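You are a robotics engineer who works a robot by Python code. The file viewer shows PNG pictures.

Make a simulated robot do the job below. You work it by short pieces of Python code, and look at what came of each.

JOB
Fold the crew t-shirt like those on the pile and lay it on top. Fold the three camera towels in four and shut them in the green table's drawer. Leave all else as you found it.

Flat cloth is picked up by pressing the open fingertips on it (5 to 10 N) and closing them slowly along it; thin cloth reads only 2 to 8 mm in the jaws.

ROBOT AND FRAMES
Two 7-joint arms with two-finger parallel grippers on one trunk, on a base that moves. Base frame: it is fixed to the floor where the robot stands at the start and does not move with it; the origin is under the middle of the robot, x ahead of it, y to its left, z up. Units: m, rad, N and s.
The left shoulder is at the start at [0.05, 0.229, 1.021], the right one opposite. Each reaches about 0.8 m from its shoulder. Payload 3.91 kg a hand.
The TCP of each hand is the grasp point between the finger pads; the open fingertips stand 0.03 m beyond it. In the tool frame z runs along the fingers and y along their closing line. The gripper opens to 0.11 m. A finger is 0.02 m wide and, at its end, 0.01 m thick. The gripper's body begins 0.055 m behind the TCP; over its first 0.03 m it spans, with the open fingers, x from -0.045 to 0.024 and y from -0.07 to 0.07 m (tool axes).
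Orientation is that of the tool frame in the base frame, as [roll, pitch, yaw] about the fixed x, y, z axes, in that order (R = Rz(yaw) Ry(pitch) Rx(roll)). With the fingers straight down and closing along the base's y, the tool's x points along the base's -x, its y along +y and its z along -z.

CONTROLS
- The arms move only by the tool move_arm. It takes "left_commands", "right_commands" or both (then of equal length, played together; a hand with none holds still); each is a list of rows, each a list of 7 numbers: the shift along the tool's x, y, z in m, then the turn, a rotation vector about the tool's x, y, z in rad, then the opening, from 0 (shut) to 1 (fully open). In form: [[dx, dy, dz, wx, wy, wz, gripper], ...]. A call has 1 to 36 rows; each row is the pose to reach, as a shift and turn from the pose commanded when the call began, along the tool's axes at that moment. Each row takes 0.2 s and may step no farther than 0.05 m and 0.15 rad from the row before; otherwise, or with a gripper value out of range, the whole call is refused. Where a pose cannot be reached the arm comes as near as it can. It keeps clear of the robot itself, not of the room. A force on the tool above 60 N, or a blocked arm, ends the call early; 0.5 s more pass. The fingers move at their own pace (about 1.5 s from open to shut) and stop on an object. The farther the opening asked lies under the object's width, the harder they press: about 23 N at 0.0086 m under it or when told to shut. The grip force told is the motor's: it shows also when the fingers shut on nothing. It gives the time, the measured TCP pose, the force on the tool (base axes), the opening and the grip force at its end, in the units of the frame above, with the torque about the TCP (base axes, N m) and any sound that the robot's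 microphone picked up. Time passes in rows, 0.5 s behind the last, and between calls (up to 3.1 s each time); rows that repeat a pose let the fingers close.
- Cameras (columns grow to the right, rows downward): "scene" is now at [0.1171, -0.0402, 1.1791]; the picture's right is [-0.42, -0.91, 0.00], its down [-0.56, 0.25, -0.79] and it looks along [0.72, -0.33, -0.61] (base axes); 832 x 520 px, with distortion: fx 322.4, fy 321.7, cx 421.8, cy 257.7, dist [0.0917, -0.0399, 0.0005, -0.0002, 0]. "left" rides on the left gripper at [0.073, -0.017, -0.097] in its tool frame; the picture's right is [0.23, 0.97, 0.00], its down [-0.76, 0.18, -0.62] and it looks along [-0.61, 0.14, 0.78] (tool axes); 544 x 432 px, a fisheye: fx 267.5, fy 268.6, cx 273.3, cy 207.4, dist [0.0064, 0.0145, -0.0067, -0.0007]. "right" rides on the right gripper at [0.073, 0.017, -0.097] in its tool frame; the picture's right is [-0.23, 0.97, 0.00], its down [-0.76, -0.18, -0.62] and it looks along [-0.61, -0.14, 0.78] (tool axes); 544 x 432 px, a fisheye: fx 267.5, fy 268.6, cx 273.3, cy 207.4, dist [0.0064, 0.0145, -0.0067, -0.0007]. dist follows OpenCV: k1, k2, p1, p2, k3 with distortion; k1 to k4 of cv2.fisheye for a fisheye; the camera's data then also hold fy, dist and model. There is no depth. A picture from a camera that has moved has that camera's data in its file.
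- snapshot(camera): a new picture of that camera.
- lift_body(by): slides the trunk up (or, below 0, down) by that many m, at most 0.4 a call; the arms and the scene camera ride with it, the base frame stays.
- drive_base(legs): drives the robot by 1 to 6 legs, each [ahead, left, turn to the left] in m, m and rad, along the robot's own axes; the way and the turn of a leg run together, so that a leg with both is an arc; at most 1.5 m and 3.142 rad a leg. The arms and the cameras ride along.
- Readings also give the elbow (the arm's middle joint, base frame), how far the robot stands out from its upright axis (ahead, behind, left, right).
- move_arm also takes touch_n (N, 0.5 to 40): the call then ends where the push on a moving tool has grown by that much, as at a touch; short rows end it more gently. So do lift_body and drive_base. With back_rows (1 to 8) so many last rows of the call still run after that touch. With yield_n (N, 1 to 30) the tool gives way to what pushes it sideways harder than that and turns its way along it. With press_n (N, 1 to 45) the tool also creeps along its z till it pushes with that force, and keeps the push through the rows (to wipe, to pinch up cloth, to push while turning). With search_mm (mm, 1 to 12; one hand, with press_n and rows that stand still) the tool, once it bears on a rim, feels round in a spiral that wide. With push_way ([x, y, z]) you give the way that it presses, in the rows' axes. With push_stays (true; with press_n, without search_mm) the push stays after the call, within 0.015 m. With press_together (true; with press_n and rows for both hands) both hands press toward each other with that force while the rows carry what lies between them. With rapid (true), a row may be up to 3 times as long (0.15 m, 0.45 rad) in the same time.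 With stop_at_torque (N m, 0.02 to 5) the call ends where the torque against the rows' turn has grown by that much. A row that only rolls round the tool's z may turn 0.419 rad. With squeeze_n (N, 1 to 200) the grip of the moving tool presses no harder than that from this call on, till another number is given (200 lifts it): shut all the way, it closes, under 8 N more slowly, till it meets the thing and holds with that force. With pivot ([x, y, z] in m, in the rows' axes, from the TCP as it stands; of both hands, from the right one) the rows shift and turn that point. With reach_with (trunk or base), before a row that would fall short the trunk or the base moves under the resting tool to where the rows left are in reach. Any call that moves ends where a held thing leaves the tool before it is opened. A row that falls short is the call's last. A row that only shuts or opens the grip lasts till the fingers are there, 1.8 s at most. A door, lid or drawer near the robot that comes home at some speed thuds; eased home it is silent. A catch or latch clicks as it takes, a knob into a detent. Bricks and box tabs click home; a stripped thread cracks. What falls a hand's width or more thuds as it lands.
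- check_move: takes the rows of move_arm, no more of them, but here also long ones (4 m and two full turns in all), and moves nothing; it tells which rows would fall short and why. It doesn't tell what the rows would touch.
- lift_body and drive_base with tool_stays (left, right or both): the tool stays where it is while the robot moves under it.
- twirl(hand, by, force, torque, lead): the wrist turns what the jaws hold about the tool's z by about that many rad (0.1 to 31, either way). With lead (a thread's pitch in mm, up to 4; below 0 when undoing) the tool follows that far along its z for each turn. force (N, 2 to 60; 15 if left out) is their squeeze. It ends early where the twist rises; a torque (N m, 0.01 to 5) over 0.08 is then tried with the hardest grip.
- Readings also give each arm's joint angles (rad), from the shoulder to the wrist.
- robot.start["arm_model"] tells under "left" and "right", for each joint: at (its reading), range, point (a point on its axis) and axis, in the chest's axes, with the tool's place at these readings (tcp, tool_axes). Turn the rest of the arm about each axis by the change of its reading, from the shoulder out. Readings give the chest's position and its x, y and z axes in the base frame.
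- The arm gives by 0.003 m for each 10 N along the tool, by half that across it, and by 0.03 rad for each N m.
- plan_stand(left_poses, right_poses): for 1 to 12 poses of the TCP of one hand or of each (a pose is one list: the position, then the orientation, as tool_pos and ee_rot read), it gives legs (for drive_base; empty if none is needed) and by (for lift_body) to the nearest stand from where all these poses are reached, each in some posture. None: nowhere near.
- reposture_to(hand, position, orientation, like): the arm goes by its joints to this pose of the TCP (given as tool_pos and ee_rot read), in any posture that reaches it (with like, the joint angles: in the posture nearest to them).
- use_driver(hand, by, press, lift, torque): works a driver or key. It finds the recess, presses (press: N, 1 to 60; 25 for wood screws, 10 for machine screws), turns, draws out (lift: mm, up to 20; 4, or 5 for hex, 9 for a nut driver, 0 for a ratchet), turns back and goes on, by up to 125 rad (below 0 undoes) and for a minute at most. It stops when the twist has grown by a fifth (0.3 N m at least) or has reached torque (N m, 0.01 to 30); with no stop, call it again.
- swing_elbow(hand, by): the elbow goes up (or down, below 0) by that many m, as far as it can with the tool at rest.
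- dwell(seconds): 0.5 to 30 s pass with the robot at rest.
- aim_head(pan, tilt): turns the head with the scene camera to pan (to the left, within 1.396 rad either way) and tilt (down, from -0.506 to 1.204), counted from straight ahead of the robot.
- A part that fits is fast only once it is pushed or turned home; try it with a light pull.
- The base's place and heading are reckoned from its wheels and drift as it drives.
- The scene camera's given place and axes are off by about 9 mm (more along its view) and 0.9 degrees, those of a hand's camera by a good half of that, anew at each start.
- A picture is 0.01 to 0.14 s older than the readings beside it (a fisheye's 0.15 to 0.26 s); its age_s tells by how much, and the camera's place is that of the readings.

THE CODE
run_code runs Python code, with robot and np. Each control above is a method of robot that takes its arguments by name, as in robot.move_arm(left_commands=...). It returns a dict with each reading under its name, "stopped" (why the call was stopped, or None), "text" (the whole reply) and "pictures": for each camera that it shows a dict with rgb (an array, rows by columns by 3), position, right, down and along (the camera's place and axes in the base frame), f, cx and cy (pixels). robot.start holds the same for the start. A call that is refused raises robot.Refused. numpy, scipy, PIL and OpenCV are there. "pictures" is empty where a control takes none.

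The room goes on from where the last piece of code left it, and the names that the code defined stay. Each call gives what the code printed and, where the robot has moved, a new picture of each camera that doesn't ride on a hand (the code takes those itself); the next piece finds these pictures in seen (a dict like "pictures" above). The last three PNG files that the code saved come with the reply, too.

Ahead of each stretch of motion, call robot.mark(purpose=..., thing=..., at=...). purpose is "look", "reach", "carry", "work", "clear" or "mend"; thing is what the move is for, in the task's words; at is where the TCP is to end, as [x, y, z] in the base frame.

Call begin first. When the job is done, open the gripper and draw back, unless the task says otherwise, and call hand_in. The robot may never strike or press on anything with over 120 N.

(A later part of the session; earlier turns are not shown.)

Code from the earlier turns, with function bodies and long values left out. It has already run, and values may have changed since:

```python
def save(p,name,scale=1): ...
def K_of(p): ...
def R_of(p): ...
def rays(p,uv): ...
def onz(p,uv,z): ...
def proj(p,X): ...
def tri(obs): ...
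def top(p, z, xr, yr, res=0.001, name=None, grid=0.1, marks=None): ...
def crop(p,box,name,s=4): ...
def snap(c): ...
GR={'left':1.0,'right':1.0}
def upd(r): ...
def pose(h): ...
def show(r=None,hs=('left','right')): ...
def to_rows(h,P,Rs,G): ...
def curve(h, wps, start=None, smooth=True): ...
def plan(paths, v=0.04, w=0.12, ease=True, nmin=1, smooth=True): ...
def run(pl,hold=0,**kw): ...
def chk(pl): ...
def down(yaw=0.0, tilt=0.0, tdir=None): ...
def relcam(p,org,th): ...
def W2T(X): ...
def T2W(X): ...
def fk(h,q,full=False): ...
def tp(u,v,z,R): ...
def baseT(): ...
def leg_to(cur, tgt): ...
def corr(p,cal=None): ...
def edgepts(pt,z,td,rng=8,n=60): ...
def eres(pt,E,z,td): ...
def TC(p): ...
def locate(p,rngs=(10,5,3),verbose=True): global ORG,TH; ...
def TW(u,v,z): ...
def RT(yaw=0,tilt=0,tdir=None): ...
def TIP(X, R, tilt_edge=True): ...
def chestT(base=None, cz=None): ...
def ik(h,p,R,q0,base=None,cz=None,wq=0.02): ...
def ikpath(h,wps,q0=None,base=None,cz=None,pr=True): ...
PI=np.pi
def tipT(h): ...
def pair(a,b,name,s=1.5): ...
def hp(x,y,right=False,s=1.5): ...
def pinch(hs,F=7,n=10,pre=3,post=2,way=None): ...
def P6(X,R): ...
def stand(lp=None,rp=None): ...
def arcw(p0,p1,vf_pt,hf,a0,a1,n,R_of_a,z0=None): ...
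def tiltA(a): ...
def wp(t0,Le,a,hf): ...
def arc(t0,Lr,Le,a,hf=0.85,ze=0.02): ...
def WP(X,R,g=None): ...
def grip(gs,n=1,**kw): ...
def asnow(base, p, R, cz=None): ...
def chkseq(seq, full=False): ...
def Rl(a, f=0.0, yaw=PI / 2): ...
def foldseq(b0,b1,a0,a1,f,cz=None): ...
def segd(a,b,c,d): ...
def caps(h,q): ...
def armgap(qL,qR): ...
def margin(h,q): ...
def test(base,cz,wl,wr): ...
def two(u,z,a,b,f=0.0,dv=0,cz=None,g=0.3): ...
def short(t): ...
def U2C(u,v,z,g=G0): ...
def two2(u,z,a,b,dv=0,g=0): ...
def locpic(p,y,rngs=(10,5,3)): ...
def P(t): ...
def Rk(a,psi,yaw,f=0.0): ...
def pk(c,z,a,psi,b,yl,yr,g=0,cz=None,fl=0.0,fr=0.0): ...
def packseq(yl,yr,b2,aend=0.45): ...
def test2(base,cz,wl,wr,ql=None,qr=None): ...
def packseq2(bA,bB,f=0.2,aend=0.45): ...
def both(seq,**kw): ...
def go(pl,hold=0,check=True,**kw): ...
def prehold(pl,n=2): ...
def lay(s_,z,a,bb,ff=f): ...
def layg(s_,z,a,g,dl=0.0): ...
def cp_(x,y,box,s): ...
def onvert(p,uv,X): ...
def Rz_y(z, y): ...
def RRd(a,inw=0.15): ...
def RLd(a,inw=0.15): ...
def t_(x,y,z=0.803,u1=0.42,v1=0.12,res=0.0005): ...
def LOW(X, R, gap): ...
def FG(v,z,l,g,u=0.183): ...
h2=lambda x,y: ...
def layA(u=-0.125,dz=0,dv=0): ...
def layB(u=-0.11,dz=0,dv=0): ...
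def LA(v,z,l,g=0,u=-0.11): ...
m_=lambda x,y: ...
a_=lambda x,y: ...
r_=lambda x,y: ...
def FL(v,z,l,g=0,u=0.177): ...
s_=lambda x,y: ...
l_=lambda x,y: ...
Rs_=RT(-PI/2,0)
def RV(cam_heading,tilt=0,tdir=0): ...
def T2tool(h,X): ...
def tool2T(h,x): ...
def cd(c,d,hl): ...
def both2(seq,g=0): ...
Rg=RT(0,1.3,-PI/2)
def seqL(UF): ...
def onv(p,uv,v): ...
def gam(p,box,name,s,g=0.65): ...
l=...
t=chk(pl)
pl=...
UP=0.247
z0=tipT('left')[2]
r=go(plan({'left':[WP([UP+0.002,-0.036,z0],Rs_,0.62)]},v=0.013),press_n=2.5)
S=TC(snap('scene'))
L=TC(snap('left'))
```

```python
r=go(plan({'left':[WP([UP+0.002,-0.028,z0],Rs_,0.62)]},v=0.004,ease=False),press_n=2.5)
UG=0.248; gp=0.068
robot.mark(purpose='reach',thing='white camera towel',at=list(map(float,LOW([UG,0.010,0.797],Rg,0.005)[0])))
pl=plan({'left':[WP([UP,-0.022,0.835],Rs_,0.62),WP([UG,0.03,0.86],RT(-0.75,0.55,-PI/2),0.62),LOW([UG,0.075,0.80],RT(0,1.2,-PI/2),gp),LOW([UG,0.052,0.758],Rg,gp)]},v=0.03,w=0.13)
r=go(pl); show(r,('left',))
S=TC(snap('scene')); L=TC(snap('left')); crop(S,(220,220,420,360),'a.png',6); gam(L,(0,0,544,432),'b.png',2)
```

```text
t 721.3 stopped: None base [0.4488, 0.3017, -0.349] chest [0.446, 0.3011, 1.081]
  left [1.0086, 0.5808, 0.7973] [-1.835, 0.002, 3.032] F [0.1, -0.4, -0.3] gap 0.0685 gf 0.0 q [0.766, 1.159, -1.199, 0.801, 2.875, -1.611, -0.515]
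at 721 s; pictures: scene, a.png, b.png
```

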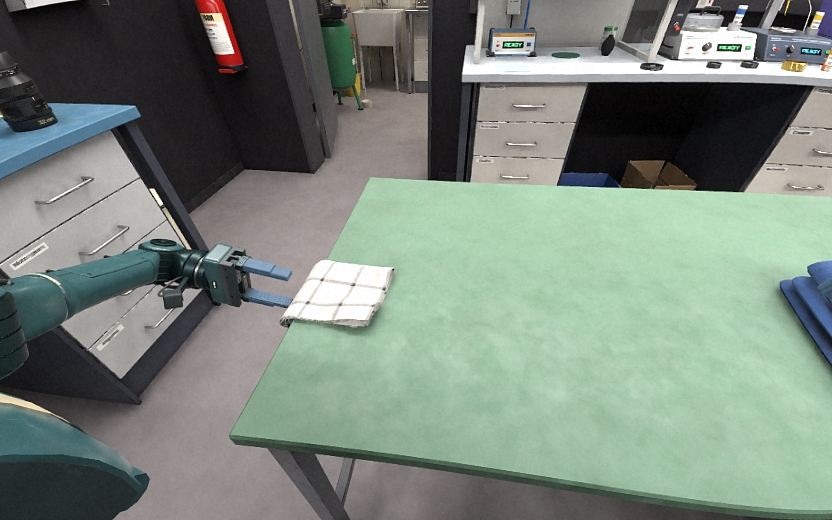

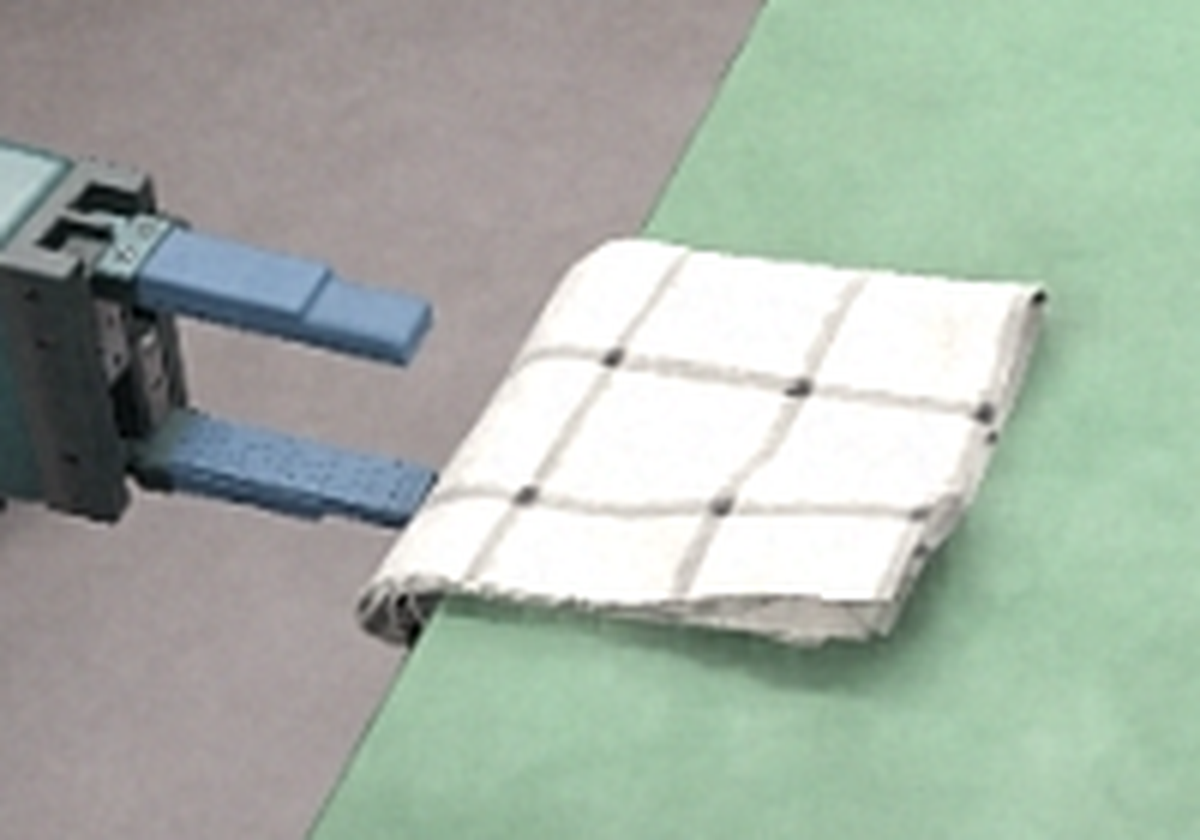

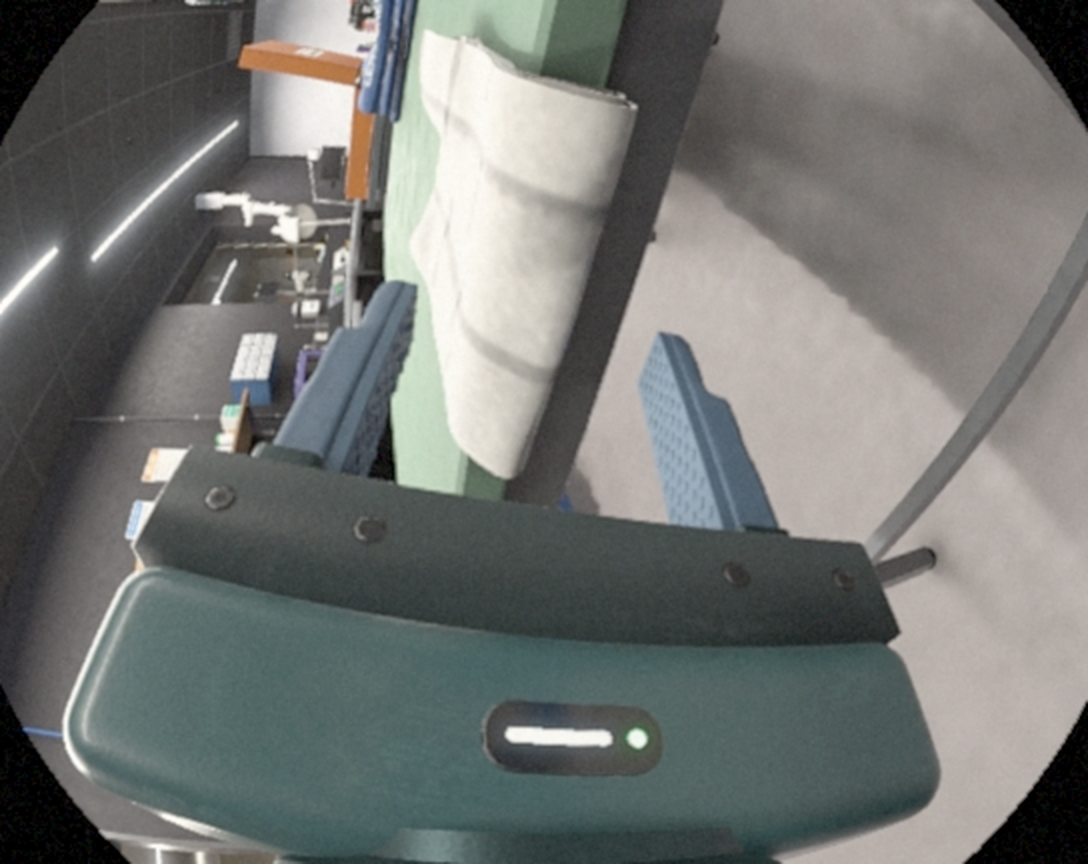

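```python
print(onv(L,[h2(637,110),h2(603,215),h2(552,380),h2(520,470)],0.022).round(3).tolist())
r=go(plan({'left':[LOW([UG,0.025,0.756],Rg,gp),LOW([UG,0.0,0.757],Rg,gp)]},v=0.012,ease=False))
r=go(plan({'left':[LOW([UG,0.001,0.767],Rg,gp),LOW([UG,0.0075,0.776],Rg,0.064),LOW([UG,0.0085,0.788],Rg,0.055),LOW([UG,0.009,0.797],Rg,0.042)]},v=0.006,ease=False)); show(r,('left',))
S=TC(snap('scene')); L=TC(snap('left')); crop(S,(220,220,420,360),'a.png',6); gam(L,(190,0,420,270),'b.png',4)
```

```text
[[0.185, 0.022, 0.774], [0.217, 0.022, 0.775], [0.277, 0.022, 0.776], [0.321, 0.022, 0.778]]
NOTE left ends 0.022 from its aim
t 724.4 stopped: None base [0.4489, 0.3016, -0.349] chest [0.4495, 0.3014, 1.0792]
  left [1.0033, 0.5359, 0.8044] [-1.867, -0.007, 3.039] F [4.9, -14.1, -42.6] gap 0.0505 gf 18.7 q [0.478, 1.171, -0.724, 1.087, 2.642, -1.44, -0.318]
at 724 s; pictures: scene, a.png, b.png
```

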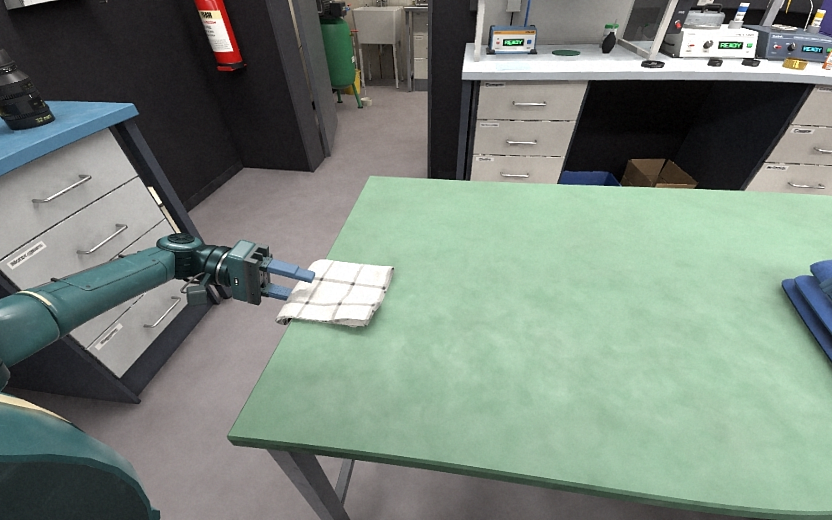

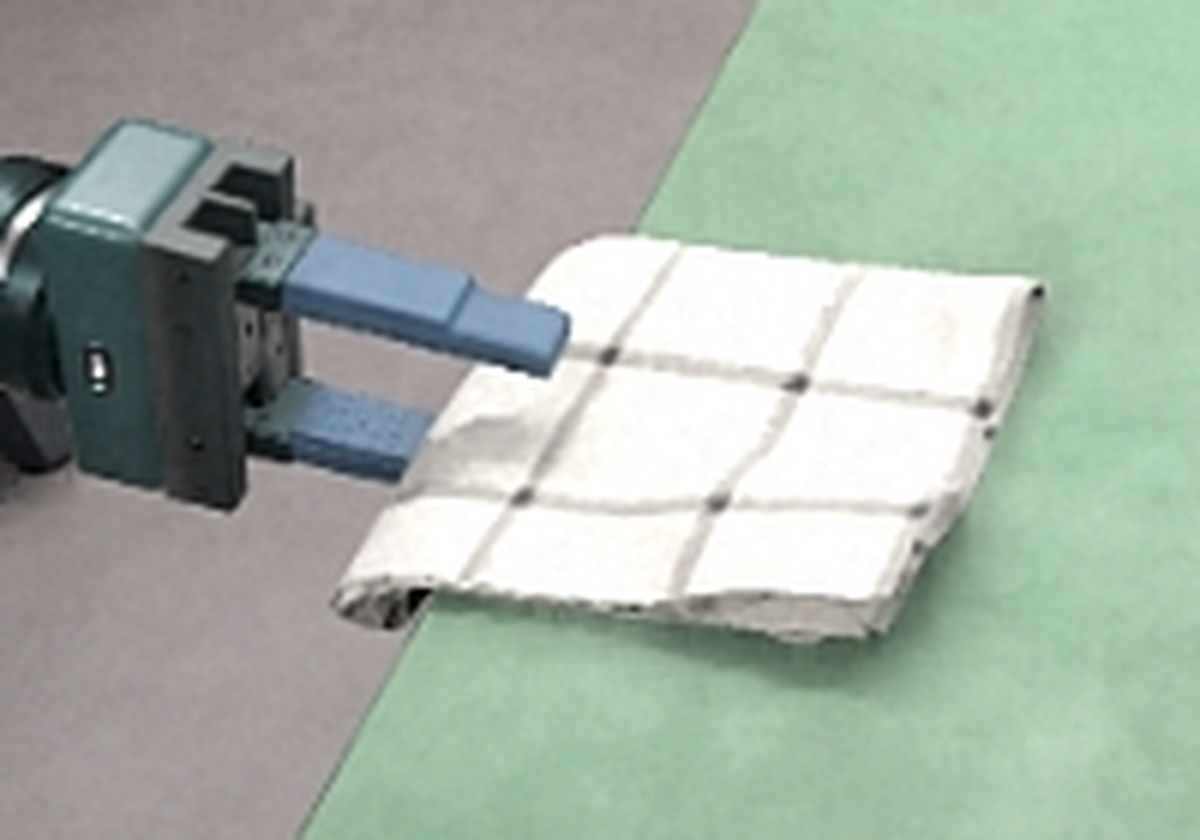

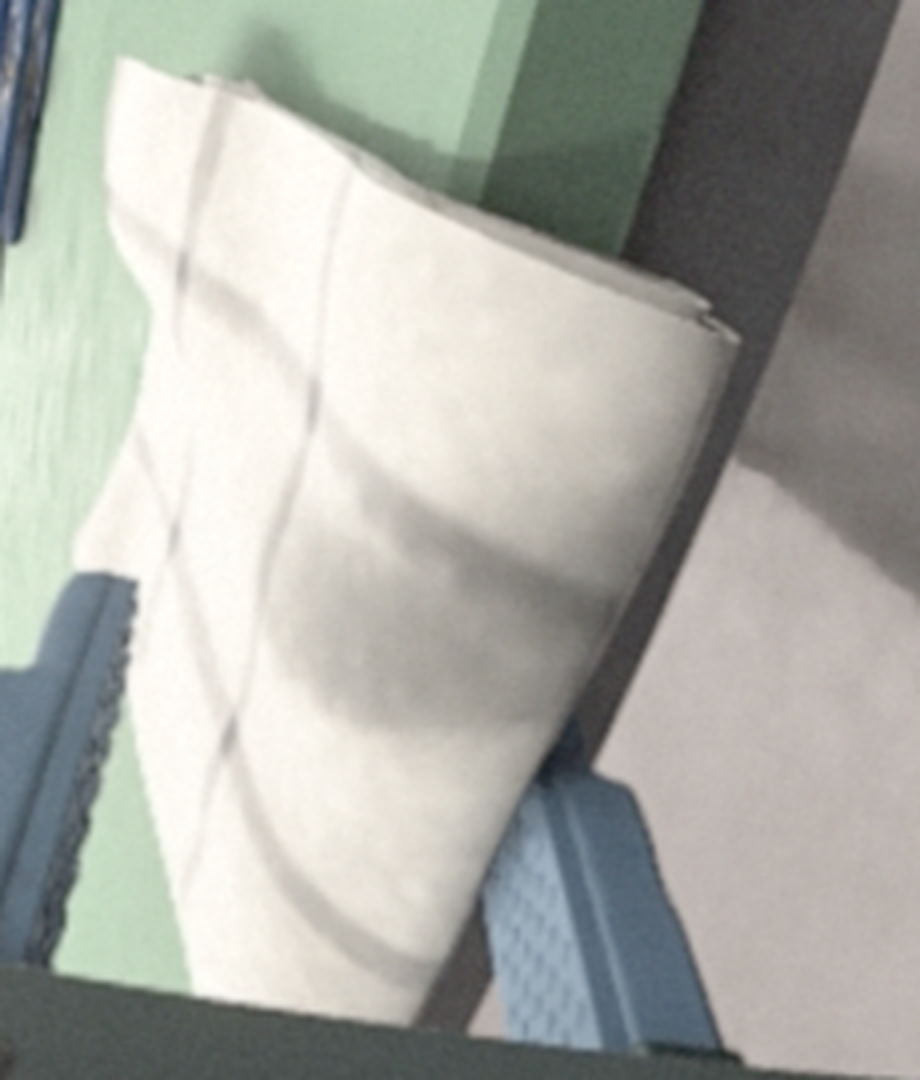

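```python
pc=LOW([UG,0.009,0.797],Rg,0.042)[0]
robot.mark(purpose='mend',thing='white camera towel',at=list(map(float,LOW([UG,0.010,0.766],Rg,0.06)[0])))
rows=[]
for X,g_ in [([UG,0.009,0.78],0.052),([UG,0.009,0.768],0.058),([UG,0.010,0.766],0.06)]:
    rows.append(list(map(float,Rg.inv().apply(LOW(X,Rg,g_)[0]-pc)))+[0,0,0,g_/0.11])
r=upd(robot.move_arm(left_commands=rows)); GR['left']=0.06/0.11; show(r,('left',))
print('aim',LOW([UG,0.010,0.766],Rg,0.06)[0].round(4))
S=snap('scene'); locate(S,(8,4,3)); S=TC(S); L=TC(snap('left')); crop(S,(220,220,420,360),'a.png',6); gam(L,(190,0,420,270),'b.png',4)
```

```text
t 725.5 stopped: None base [0.4488, 0.3017, -0.349] chest [0.4458, 0.3009, 1.0802]
  left [1.0042, 0.5406, 0.8025] [-1.834, 0.0, 3.04] F [0.3, -0.3, 0.0] gap 0.0605 gf 0.0 q [0.44, 1.108, -0.618, 1.014, 2.588, -1.506, -0.316]
aim [1.0039 0.5399 0.8029]
edges [45, 48, 0, 32] res 0.21 baseT [-0.277 -0.269 -0.235] -> [-0.277 -0.268 -0.236]
at 726 s; pictures: scene, a.png, b.png
```

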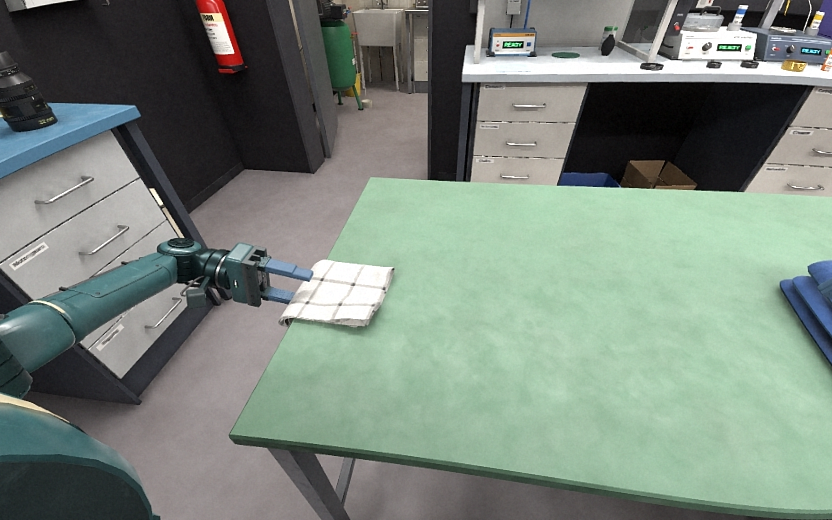

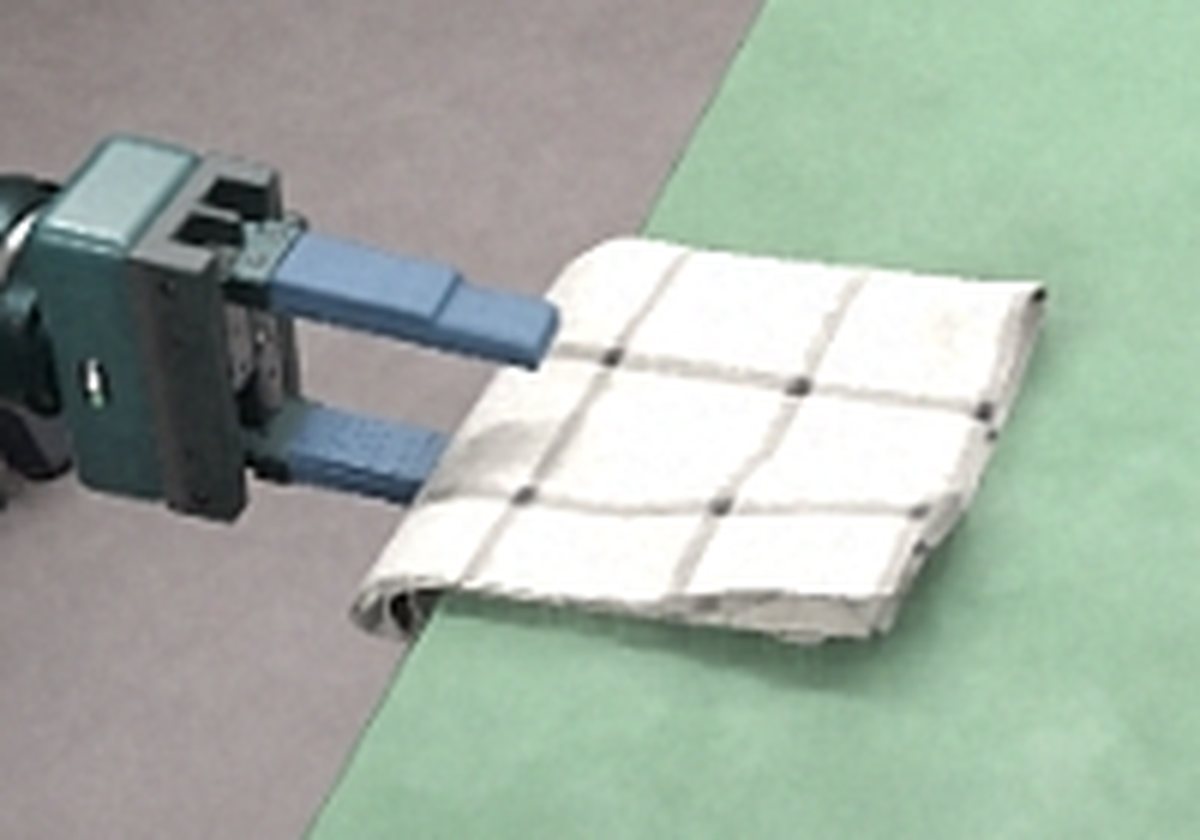

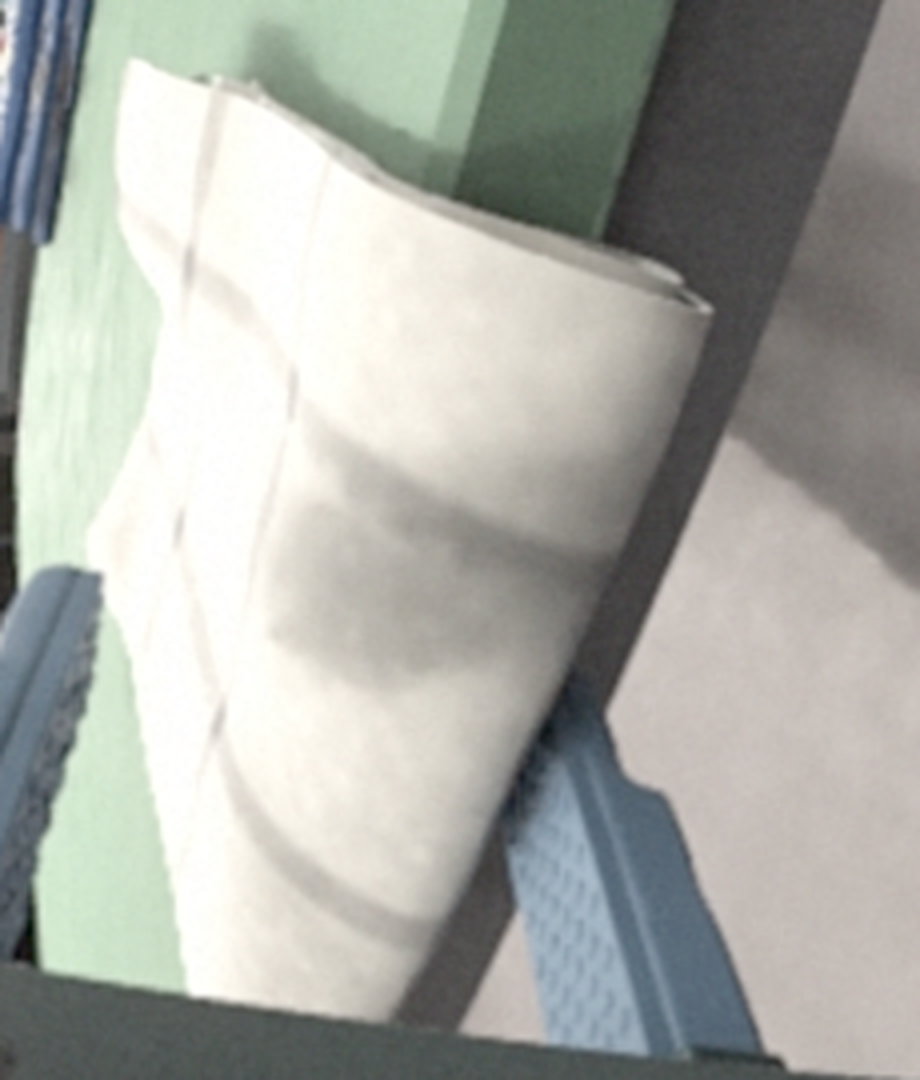

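```python
robot.mark(purpose='reach',thing='white camera towel',at=list(map(float,LOW([UG,0.014,0.799],Rg,0.005)[0])))
r=go(plan({'left':[LOW([UG,0.0145,0.770],Rg,0.06),LOW([UG,0.0145,0.783],Rg,0.054),LOW([UG,0.014,0.798],Rg,0.045)]},v=0.005,ease=False),touch_n=3); show(r,('left',))
S=TC(snap('scene')); L=TC(snap('left')); crop(S,(220,220,420,360),'a.png',6); gam(L,(190,0,420,270),'b.png',4)
```

```text
t 727.1 stopped: None base [0.4488, 0.3017, -0.349] chest [0.446, 0.3011, 1.0811]
  left [1.0046, 0.5452, 0.8286] [-1.846, -0.002, 3.031] F [0.3, -0.4, -0.3] gap 0.0452 gf 0.1 q [0.41, 1.136, -0.524, 1.07, 2.55, -1.524, -0.244]
at 727 s; pictures: scene, a.png, b.png
```

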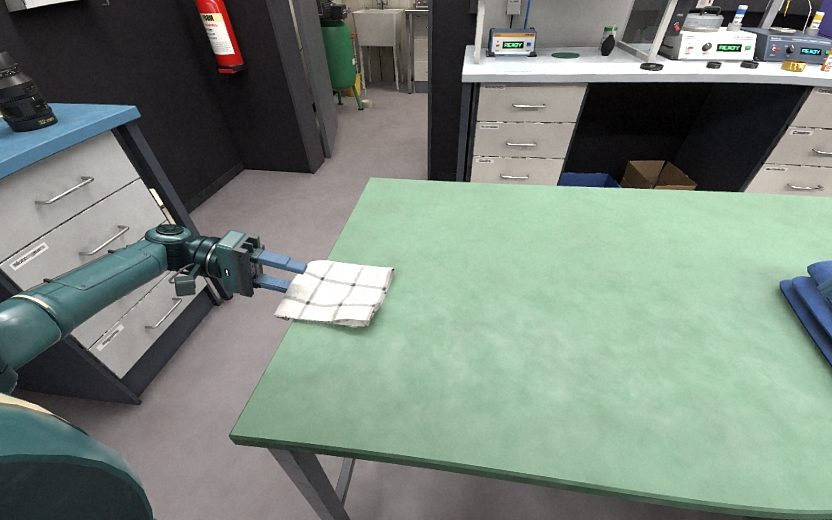

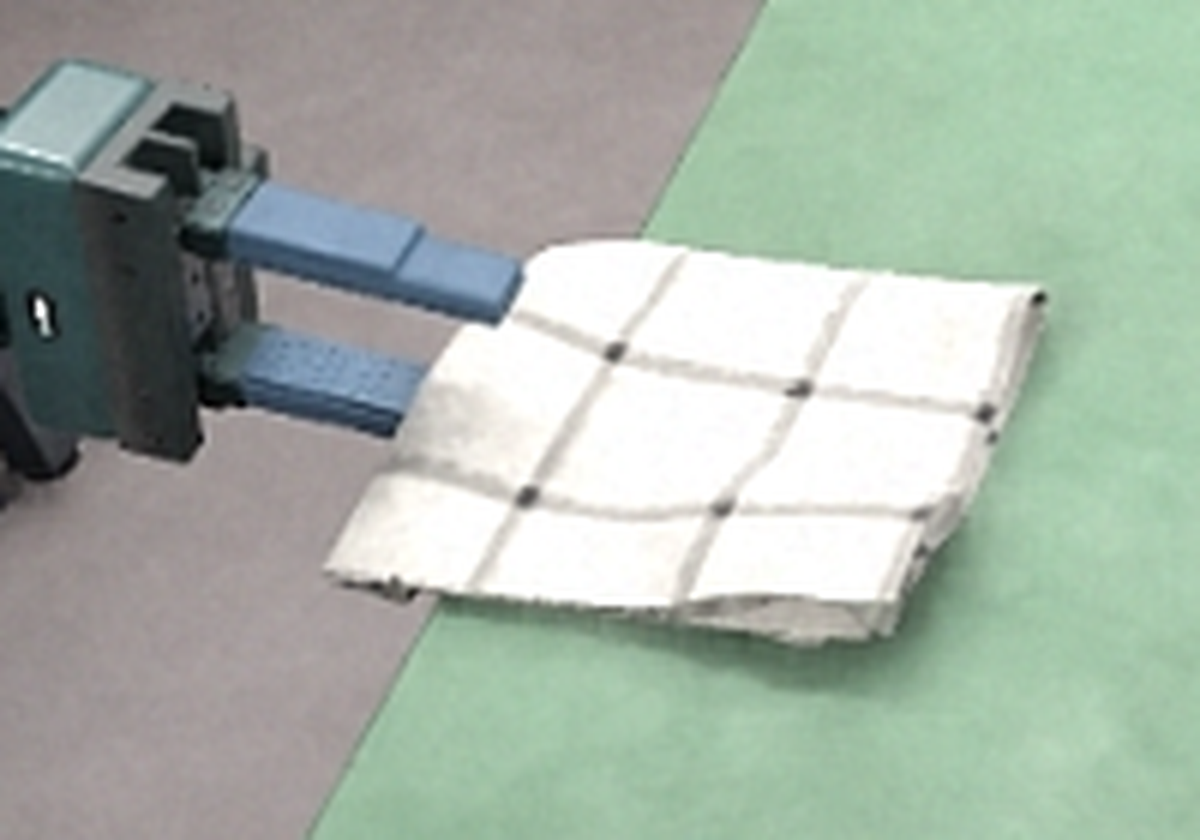

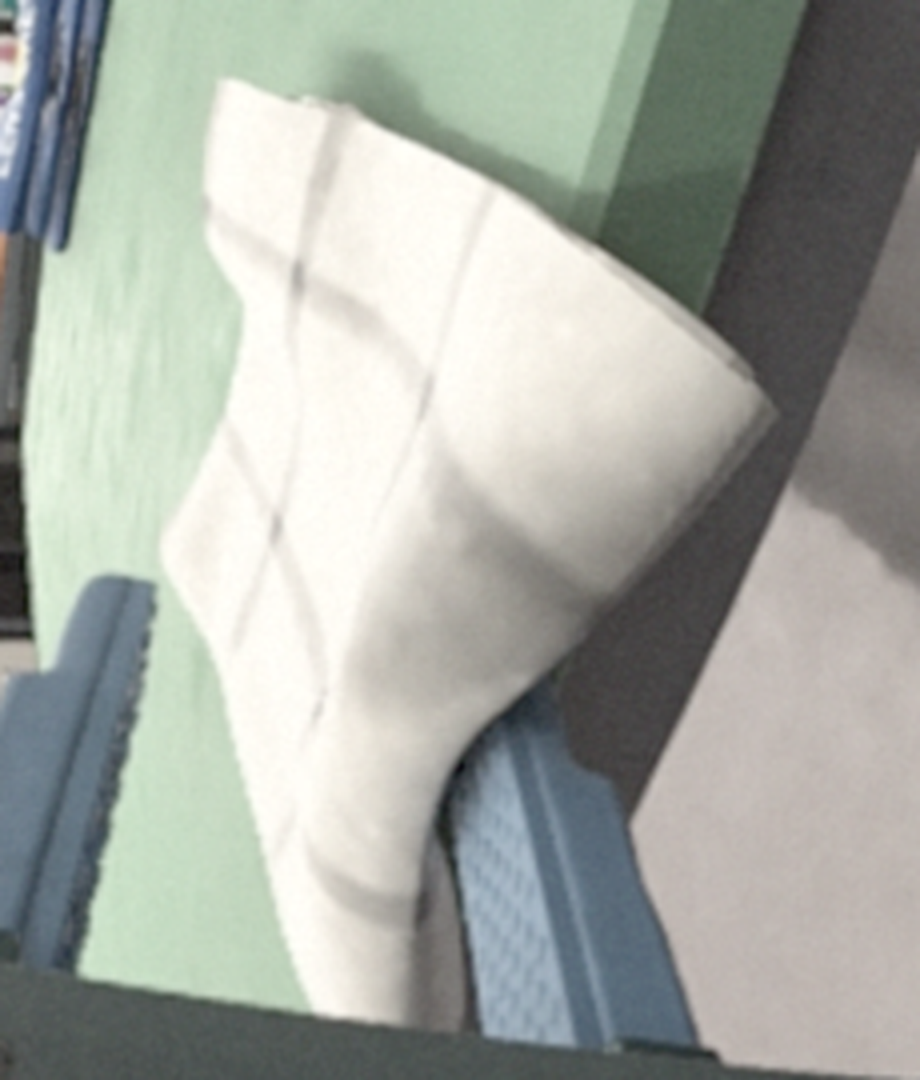

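```python
r=go(plan({'left':[LOW([UG,0.0115,0.800],Rg,0.022),LOW([UG,0.011,0.801],Rg,0.005)]},v=0.004,ease=False,nmin=5),check=False); r=grip({'left':0.0}); show(r,('left',))
L0=TC(snap('left'))
robot.mark(purpose='carry',thing='white camera towel',at=list(map(float,LA(-0.95,0.675,-0.6,0,-0.115)[0])))
if r['left_finger_gap']>0.003:
    r=go(plan({'left':[FL(0.002,0.84,1.1,0,UG),FL(-0.03,0.905,0.7,0,UG),FL(-0.07,0.96,0.3,0,UG-0.01),FL(-0.11,1.0,0.0,0,0.22)]},v=0.025,w=0.11)); show(r,('left',))
S=TC(snap('scene')); L=TC(snap('left')); Rr=TC(snap('right')); crop(S,(220,60,460,340),'a.png',4); pair(L0,L,'b.png',1.6); save(Rr,'c.png',2)
```

```text
t 729.4 stopped: None base [0.4488, 0.3017, -0.349] chest [0.446, 0.3011, 1.0811]
  left [1.0046, 0.5484, 0.8115] [-1.841, 0.0, 3.032] F [0.4, -0.4, 0.1] gap 0.0105 gf 22.9 q [0.415, 1.1, -0.529, 1.007, 2.531, -1.55, -0.283]
t 732.5 stopped: None base [0.4488, 0.3017, -0.349] chest [0.4462, 0.3009, 1.0795]
  left [0.9601, 0.4025, 1.0297] [-3.14, 0.0, 3.03] F [0.2, -0.3, -0.4] gap 0.0092 gf 22.9 q [1.583, 0.915, -1.131, 1.742, 1.662, -2.009, 1.091]
at 733 s; pictures: scene, a.png, b.png, c.png
```

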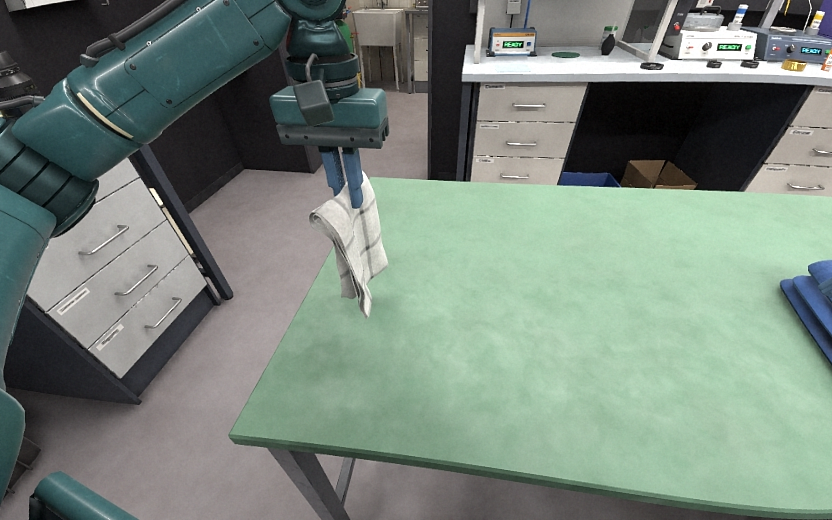

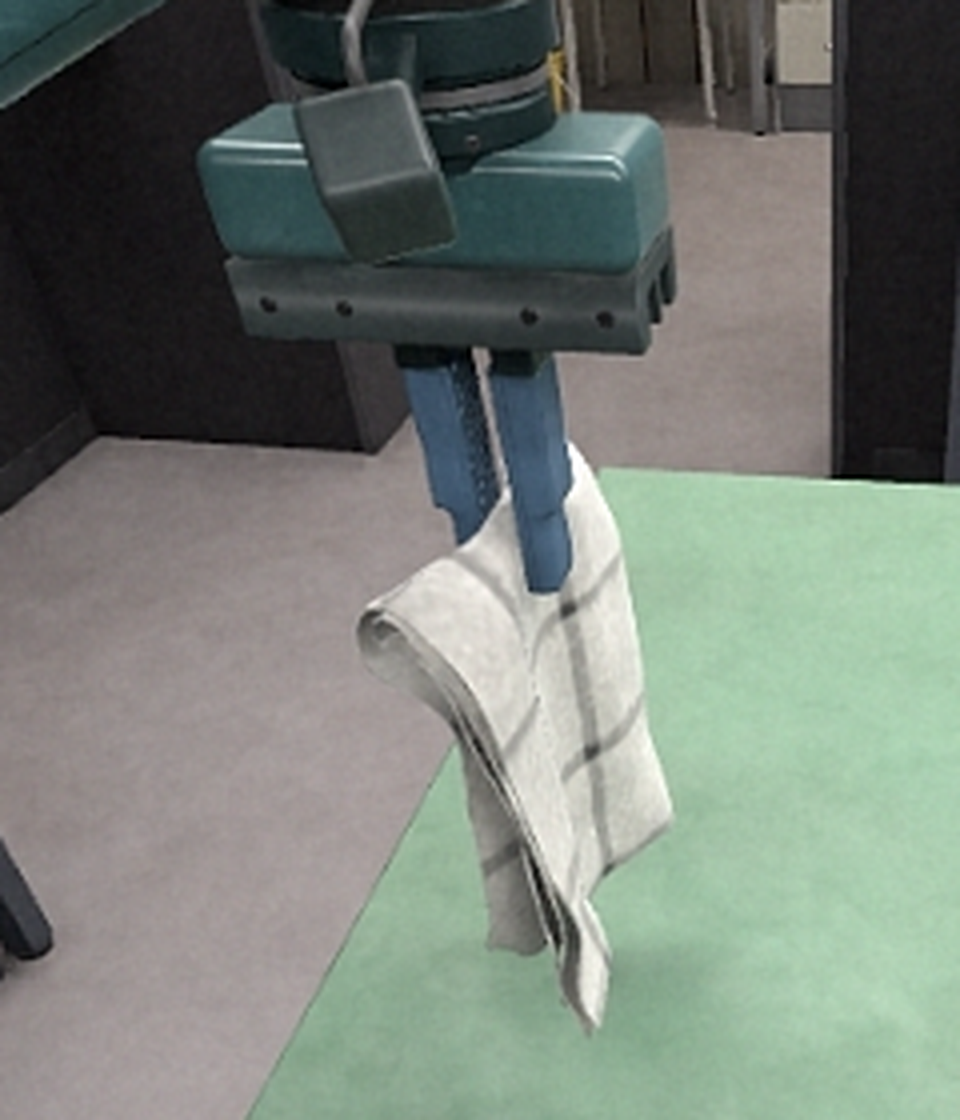

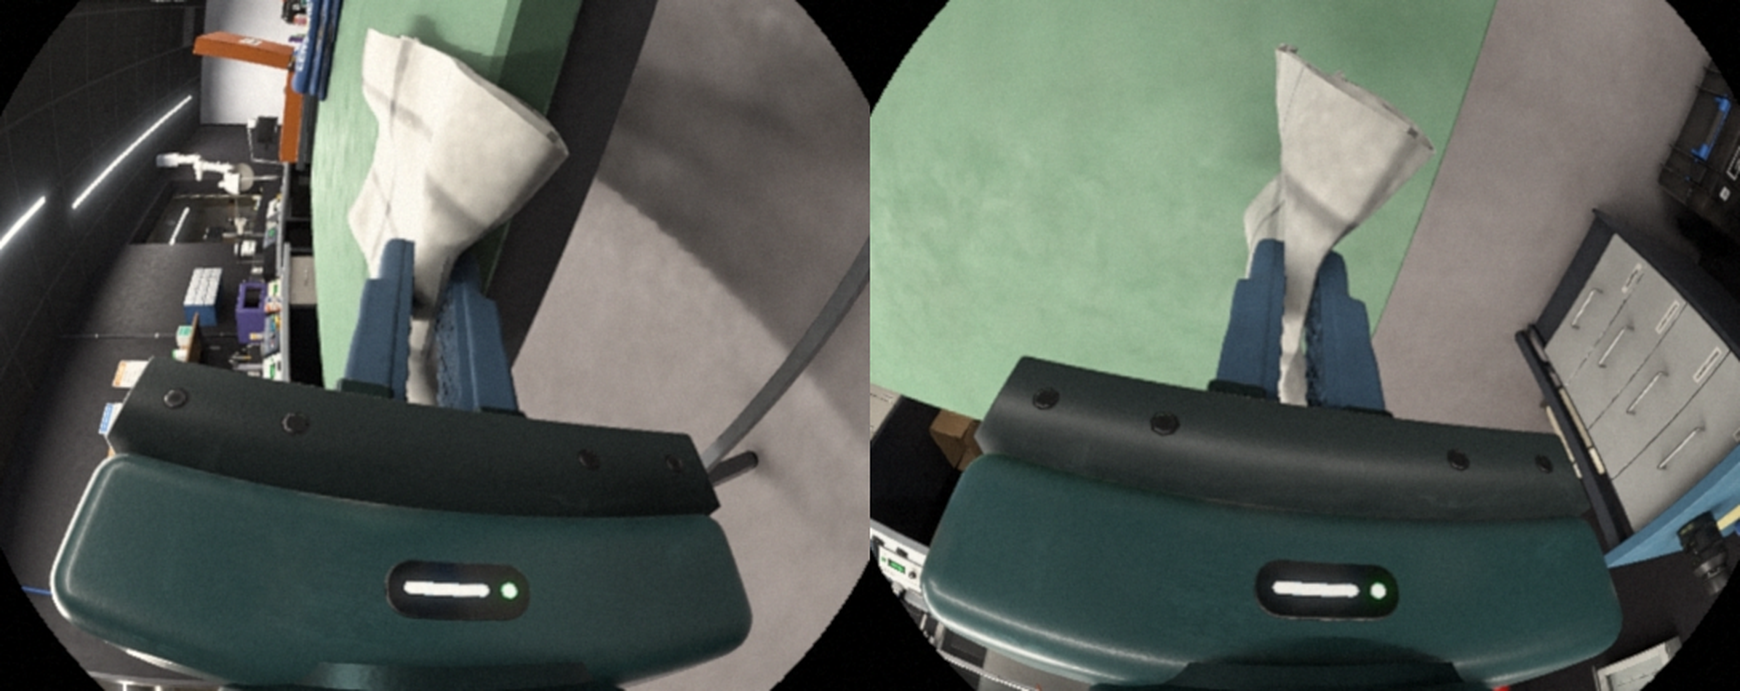

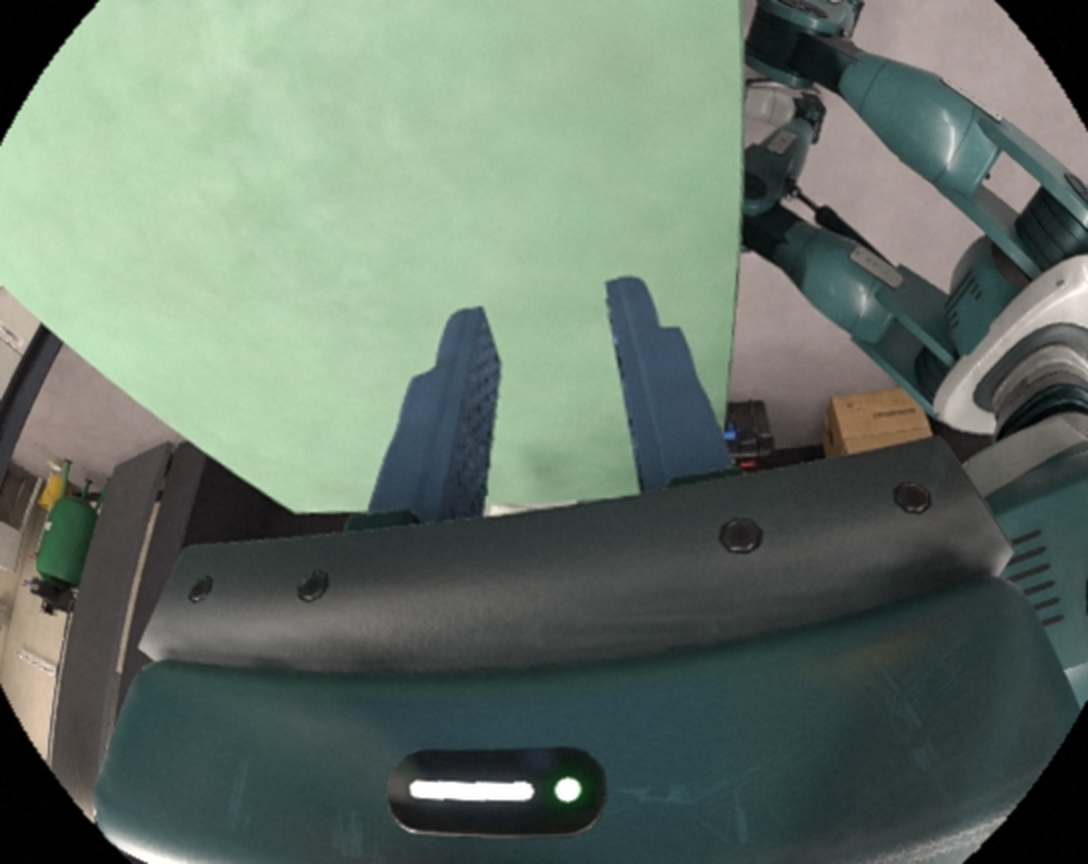

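```python
b=baseT(); mid=(-0.58,-0.49,-0.3); bD=(-0.605,-0.85,-0.47)
r=upd(robot.drive_base(legs=[leg_to(b,mid),leg_to(mid,bD)])); show(r)
r=upd(robot.aim_head(pan=0.25,tilt=0.85))
S=snap('scene'); locate(S,(16,8,4,3)); S=TC(S); save(S,'s.png',2)
L=TC(snap('left')); save(L,'b.png',2)
print(tipT('left'),tipT('right'))
```

```text
t 739.8 stopped: None base [0.0615, -0.2303, -0.597] chest [0.0573, -0.2345, 1.0797]
  left [0.5806, -0.2588, 1.0298] [-3.14, 0.0, 2.787] F [-0.1, 0.0, -0.7] gap 0.009 gf 23.0 q [1.581, 0.915, -1.131, 1.744, 1.66, -2.009, 1.091]
  right [0.2927, -0.6817, 1.0184] [-3.049, 0.337, -1.92] F [-0.1, -0.3, -0.1] gap 0.0312 gf 0.3 q [2.222, 0.998, -2.046, 1.77, 2.182, -1.367, -1.133]
edges [7, 52, 58, 42] res 0.25 baseT [-0.601 -0.841 -0.484] -> [-0.599 -0.844 -0.479]
[-0.07985769 -0.81152324  0.99980004] [-0.31112745 -1.25634319  0.99018906]
at 742 s; pictures: scene, s.png, b.png
```

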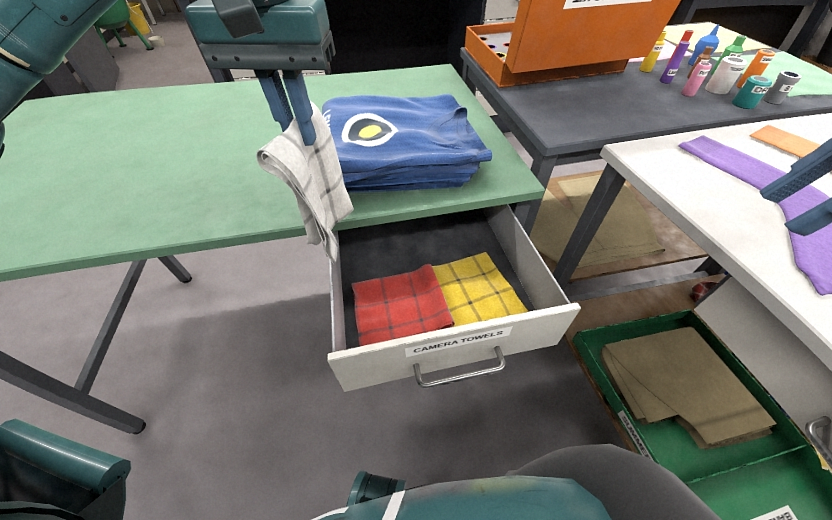

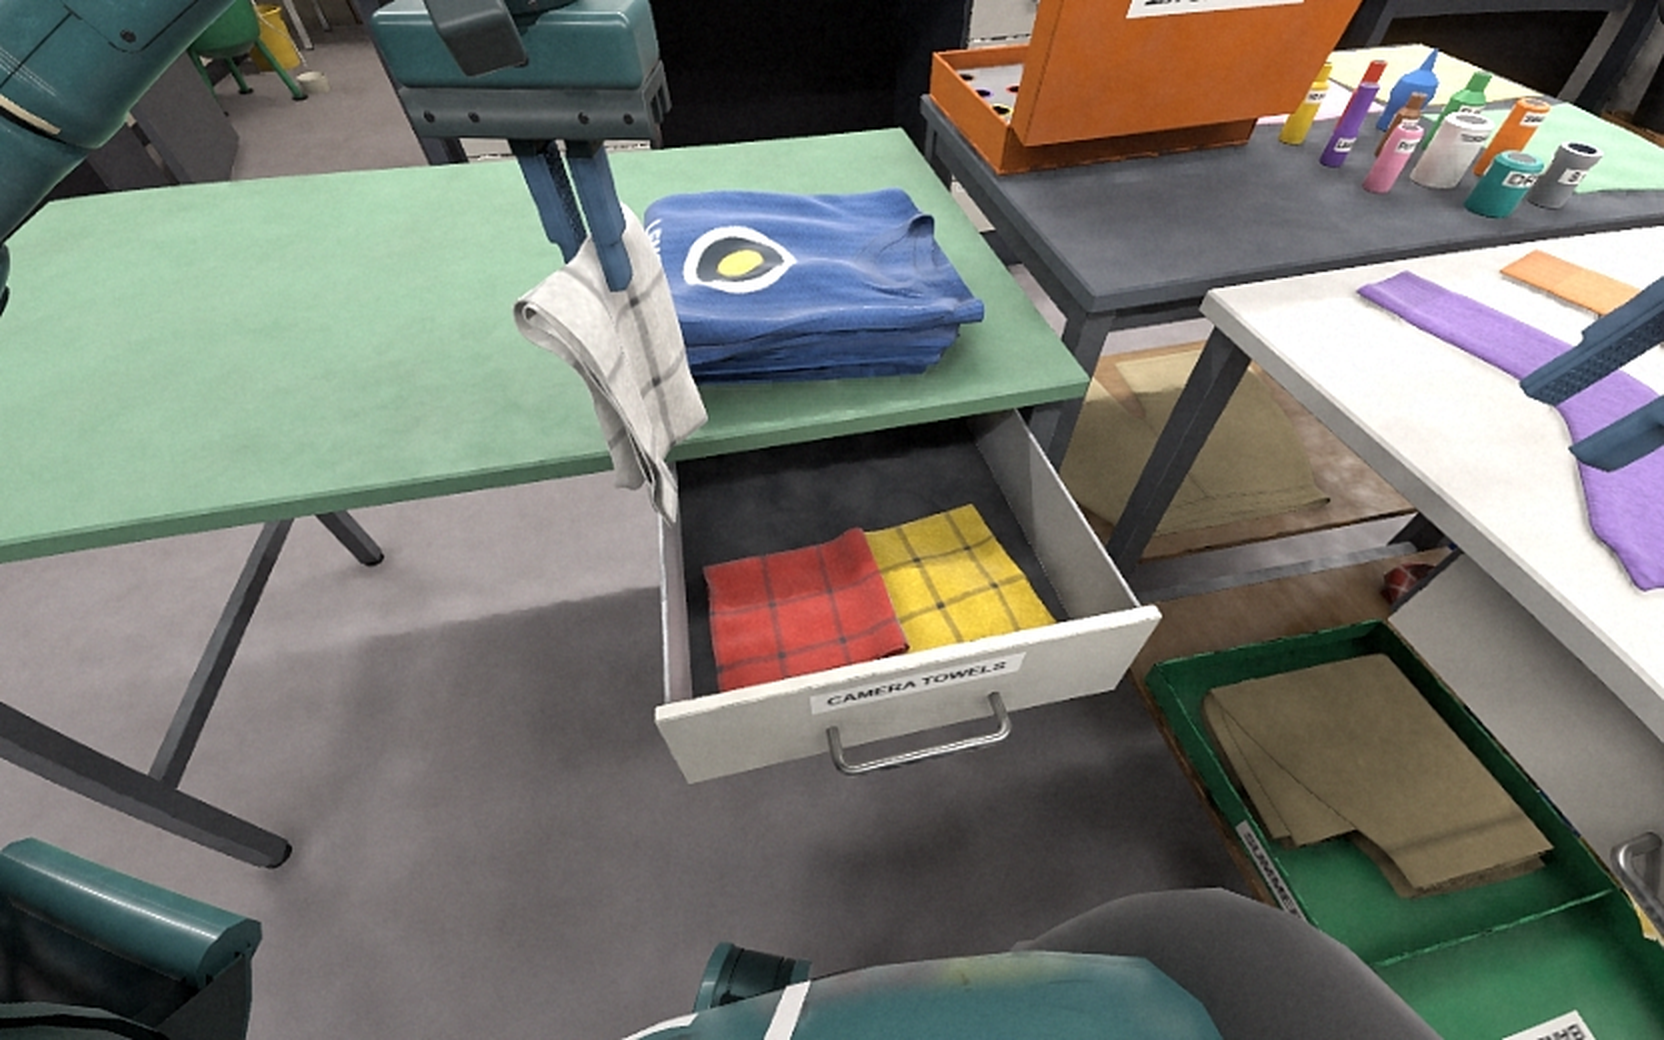

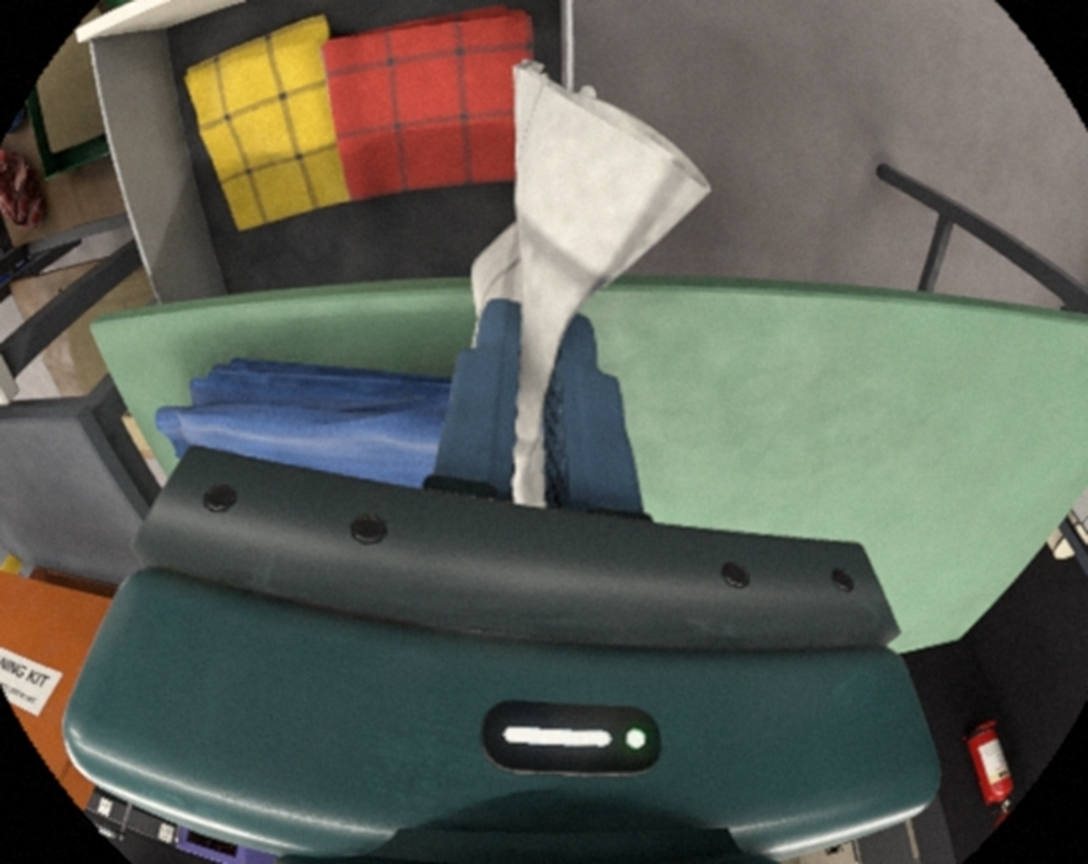

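```python
U=-0.12
full=[LA(-0.765,0.93,0,0,-0.11),LA(-0.752,0.865,0,0,U),LA(-0.775,0.835,-0.08,0,U),LA(-0.825,0.815,-0.25,0,U),LA(-0.87,0.795,-0.42,0,U),LA(-0.905,0.775,-0.55,0,U)]
rest=[LA(-0.942,0.735,-0.66,0,U),LA(-0.965,0.703,-0.68,0,U),LA(-0.98,0.688,-0.66,0,U)]
print(short(chk(plan({'left':full+rest},v=0.025))))
robot.mark(purpose='carry',thing='white camera towel',at=list(map(float,rest[-1][0])))
r=go(plan({'left':full},v=0.022,w=0.1)); show(r,('left',))
S=TC(snap('scene')); L=TC(snap('left')); crop(S,(290,170,540,380),'a.png',5); save(L,'b.png',2)
```

```text
every row is in reach
t 745.8 stopped: None base [0.0614, -0.2305, -0.597] chest [0.0571, -0.2346, 1.0788]
  left [0.5274, -0.3629, 0.8005] [2.595, 0.002, 3.026] F [-0.2, -0.2, -0.4] gap 0.0053 gf 22.8 q [1.51, 0.321, -1.859, 1.372, 1.555, -1.805, 1.539]
at 746 s; pictures: scene, a.png, b.png
```

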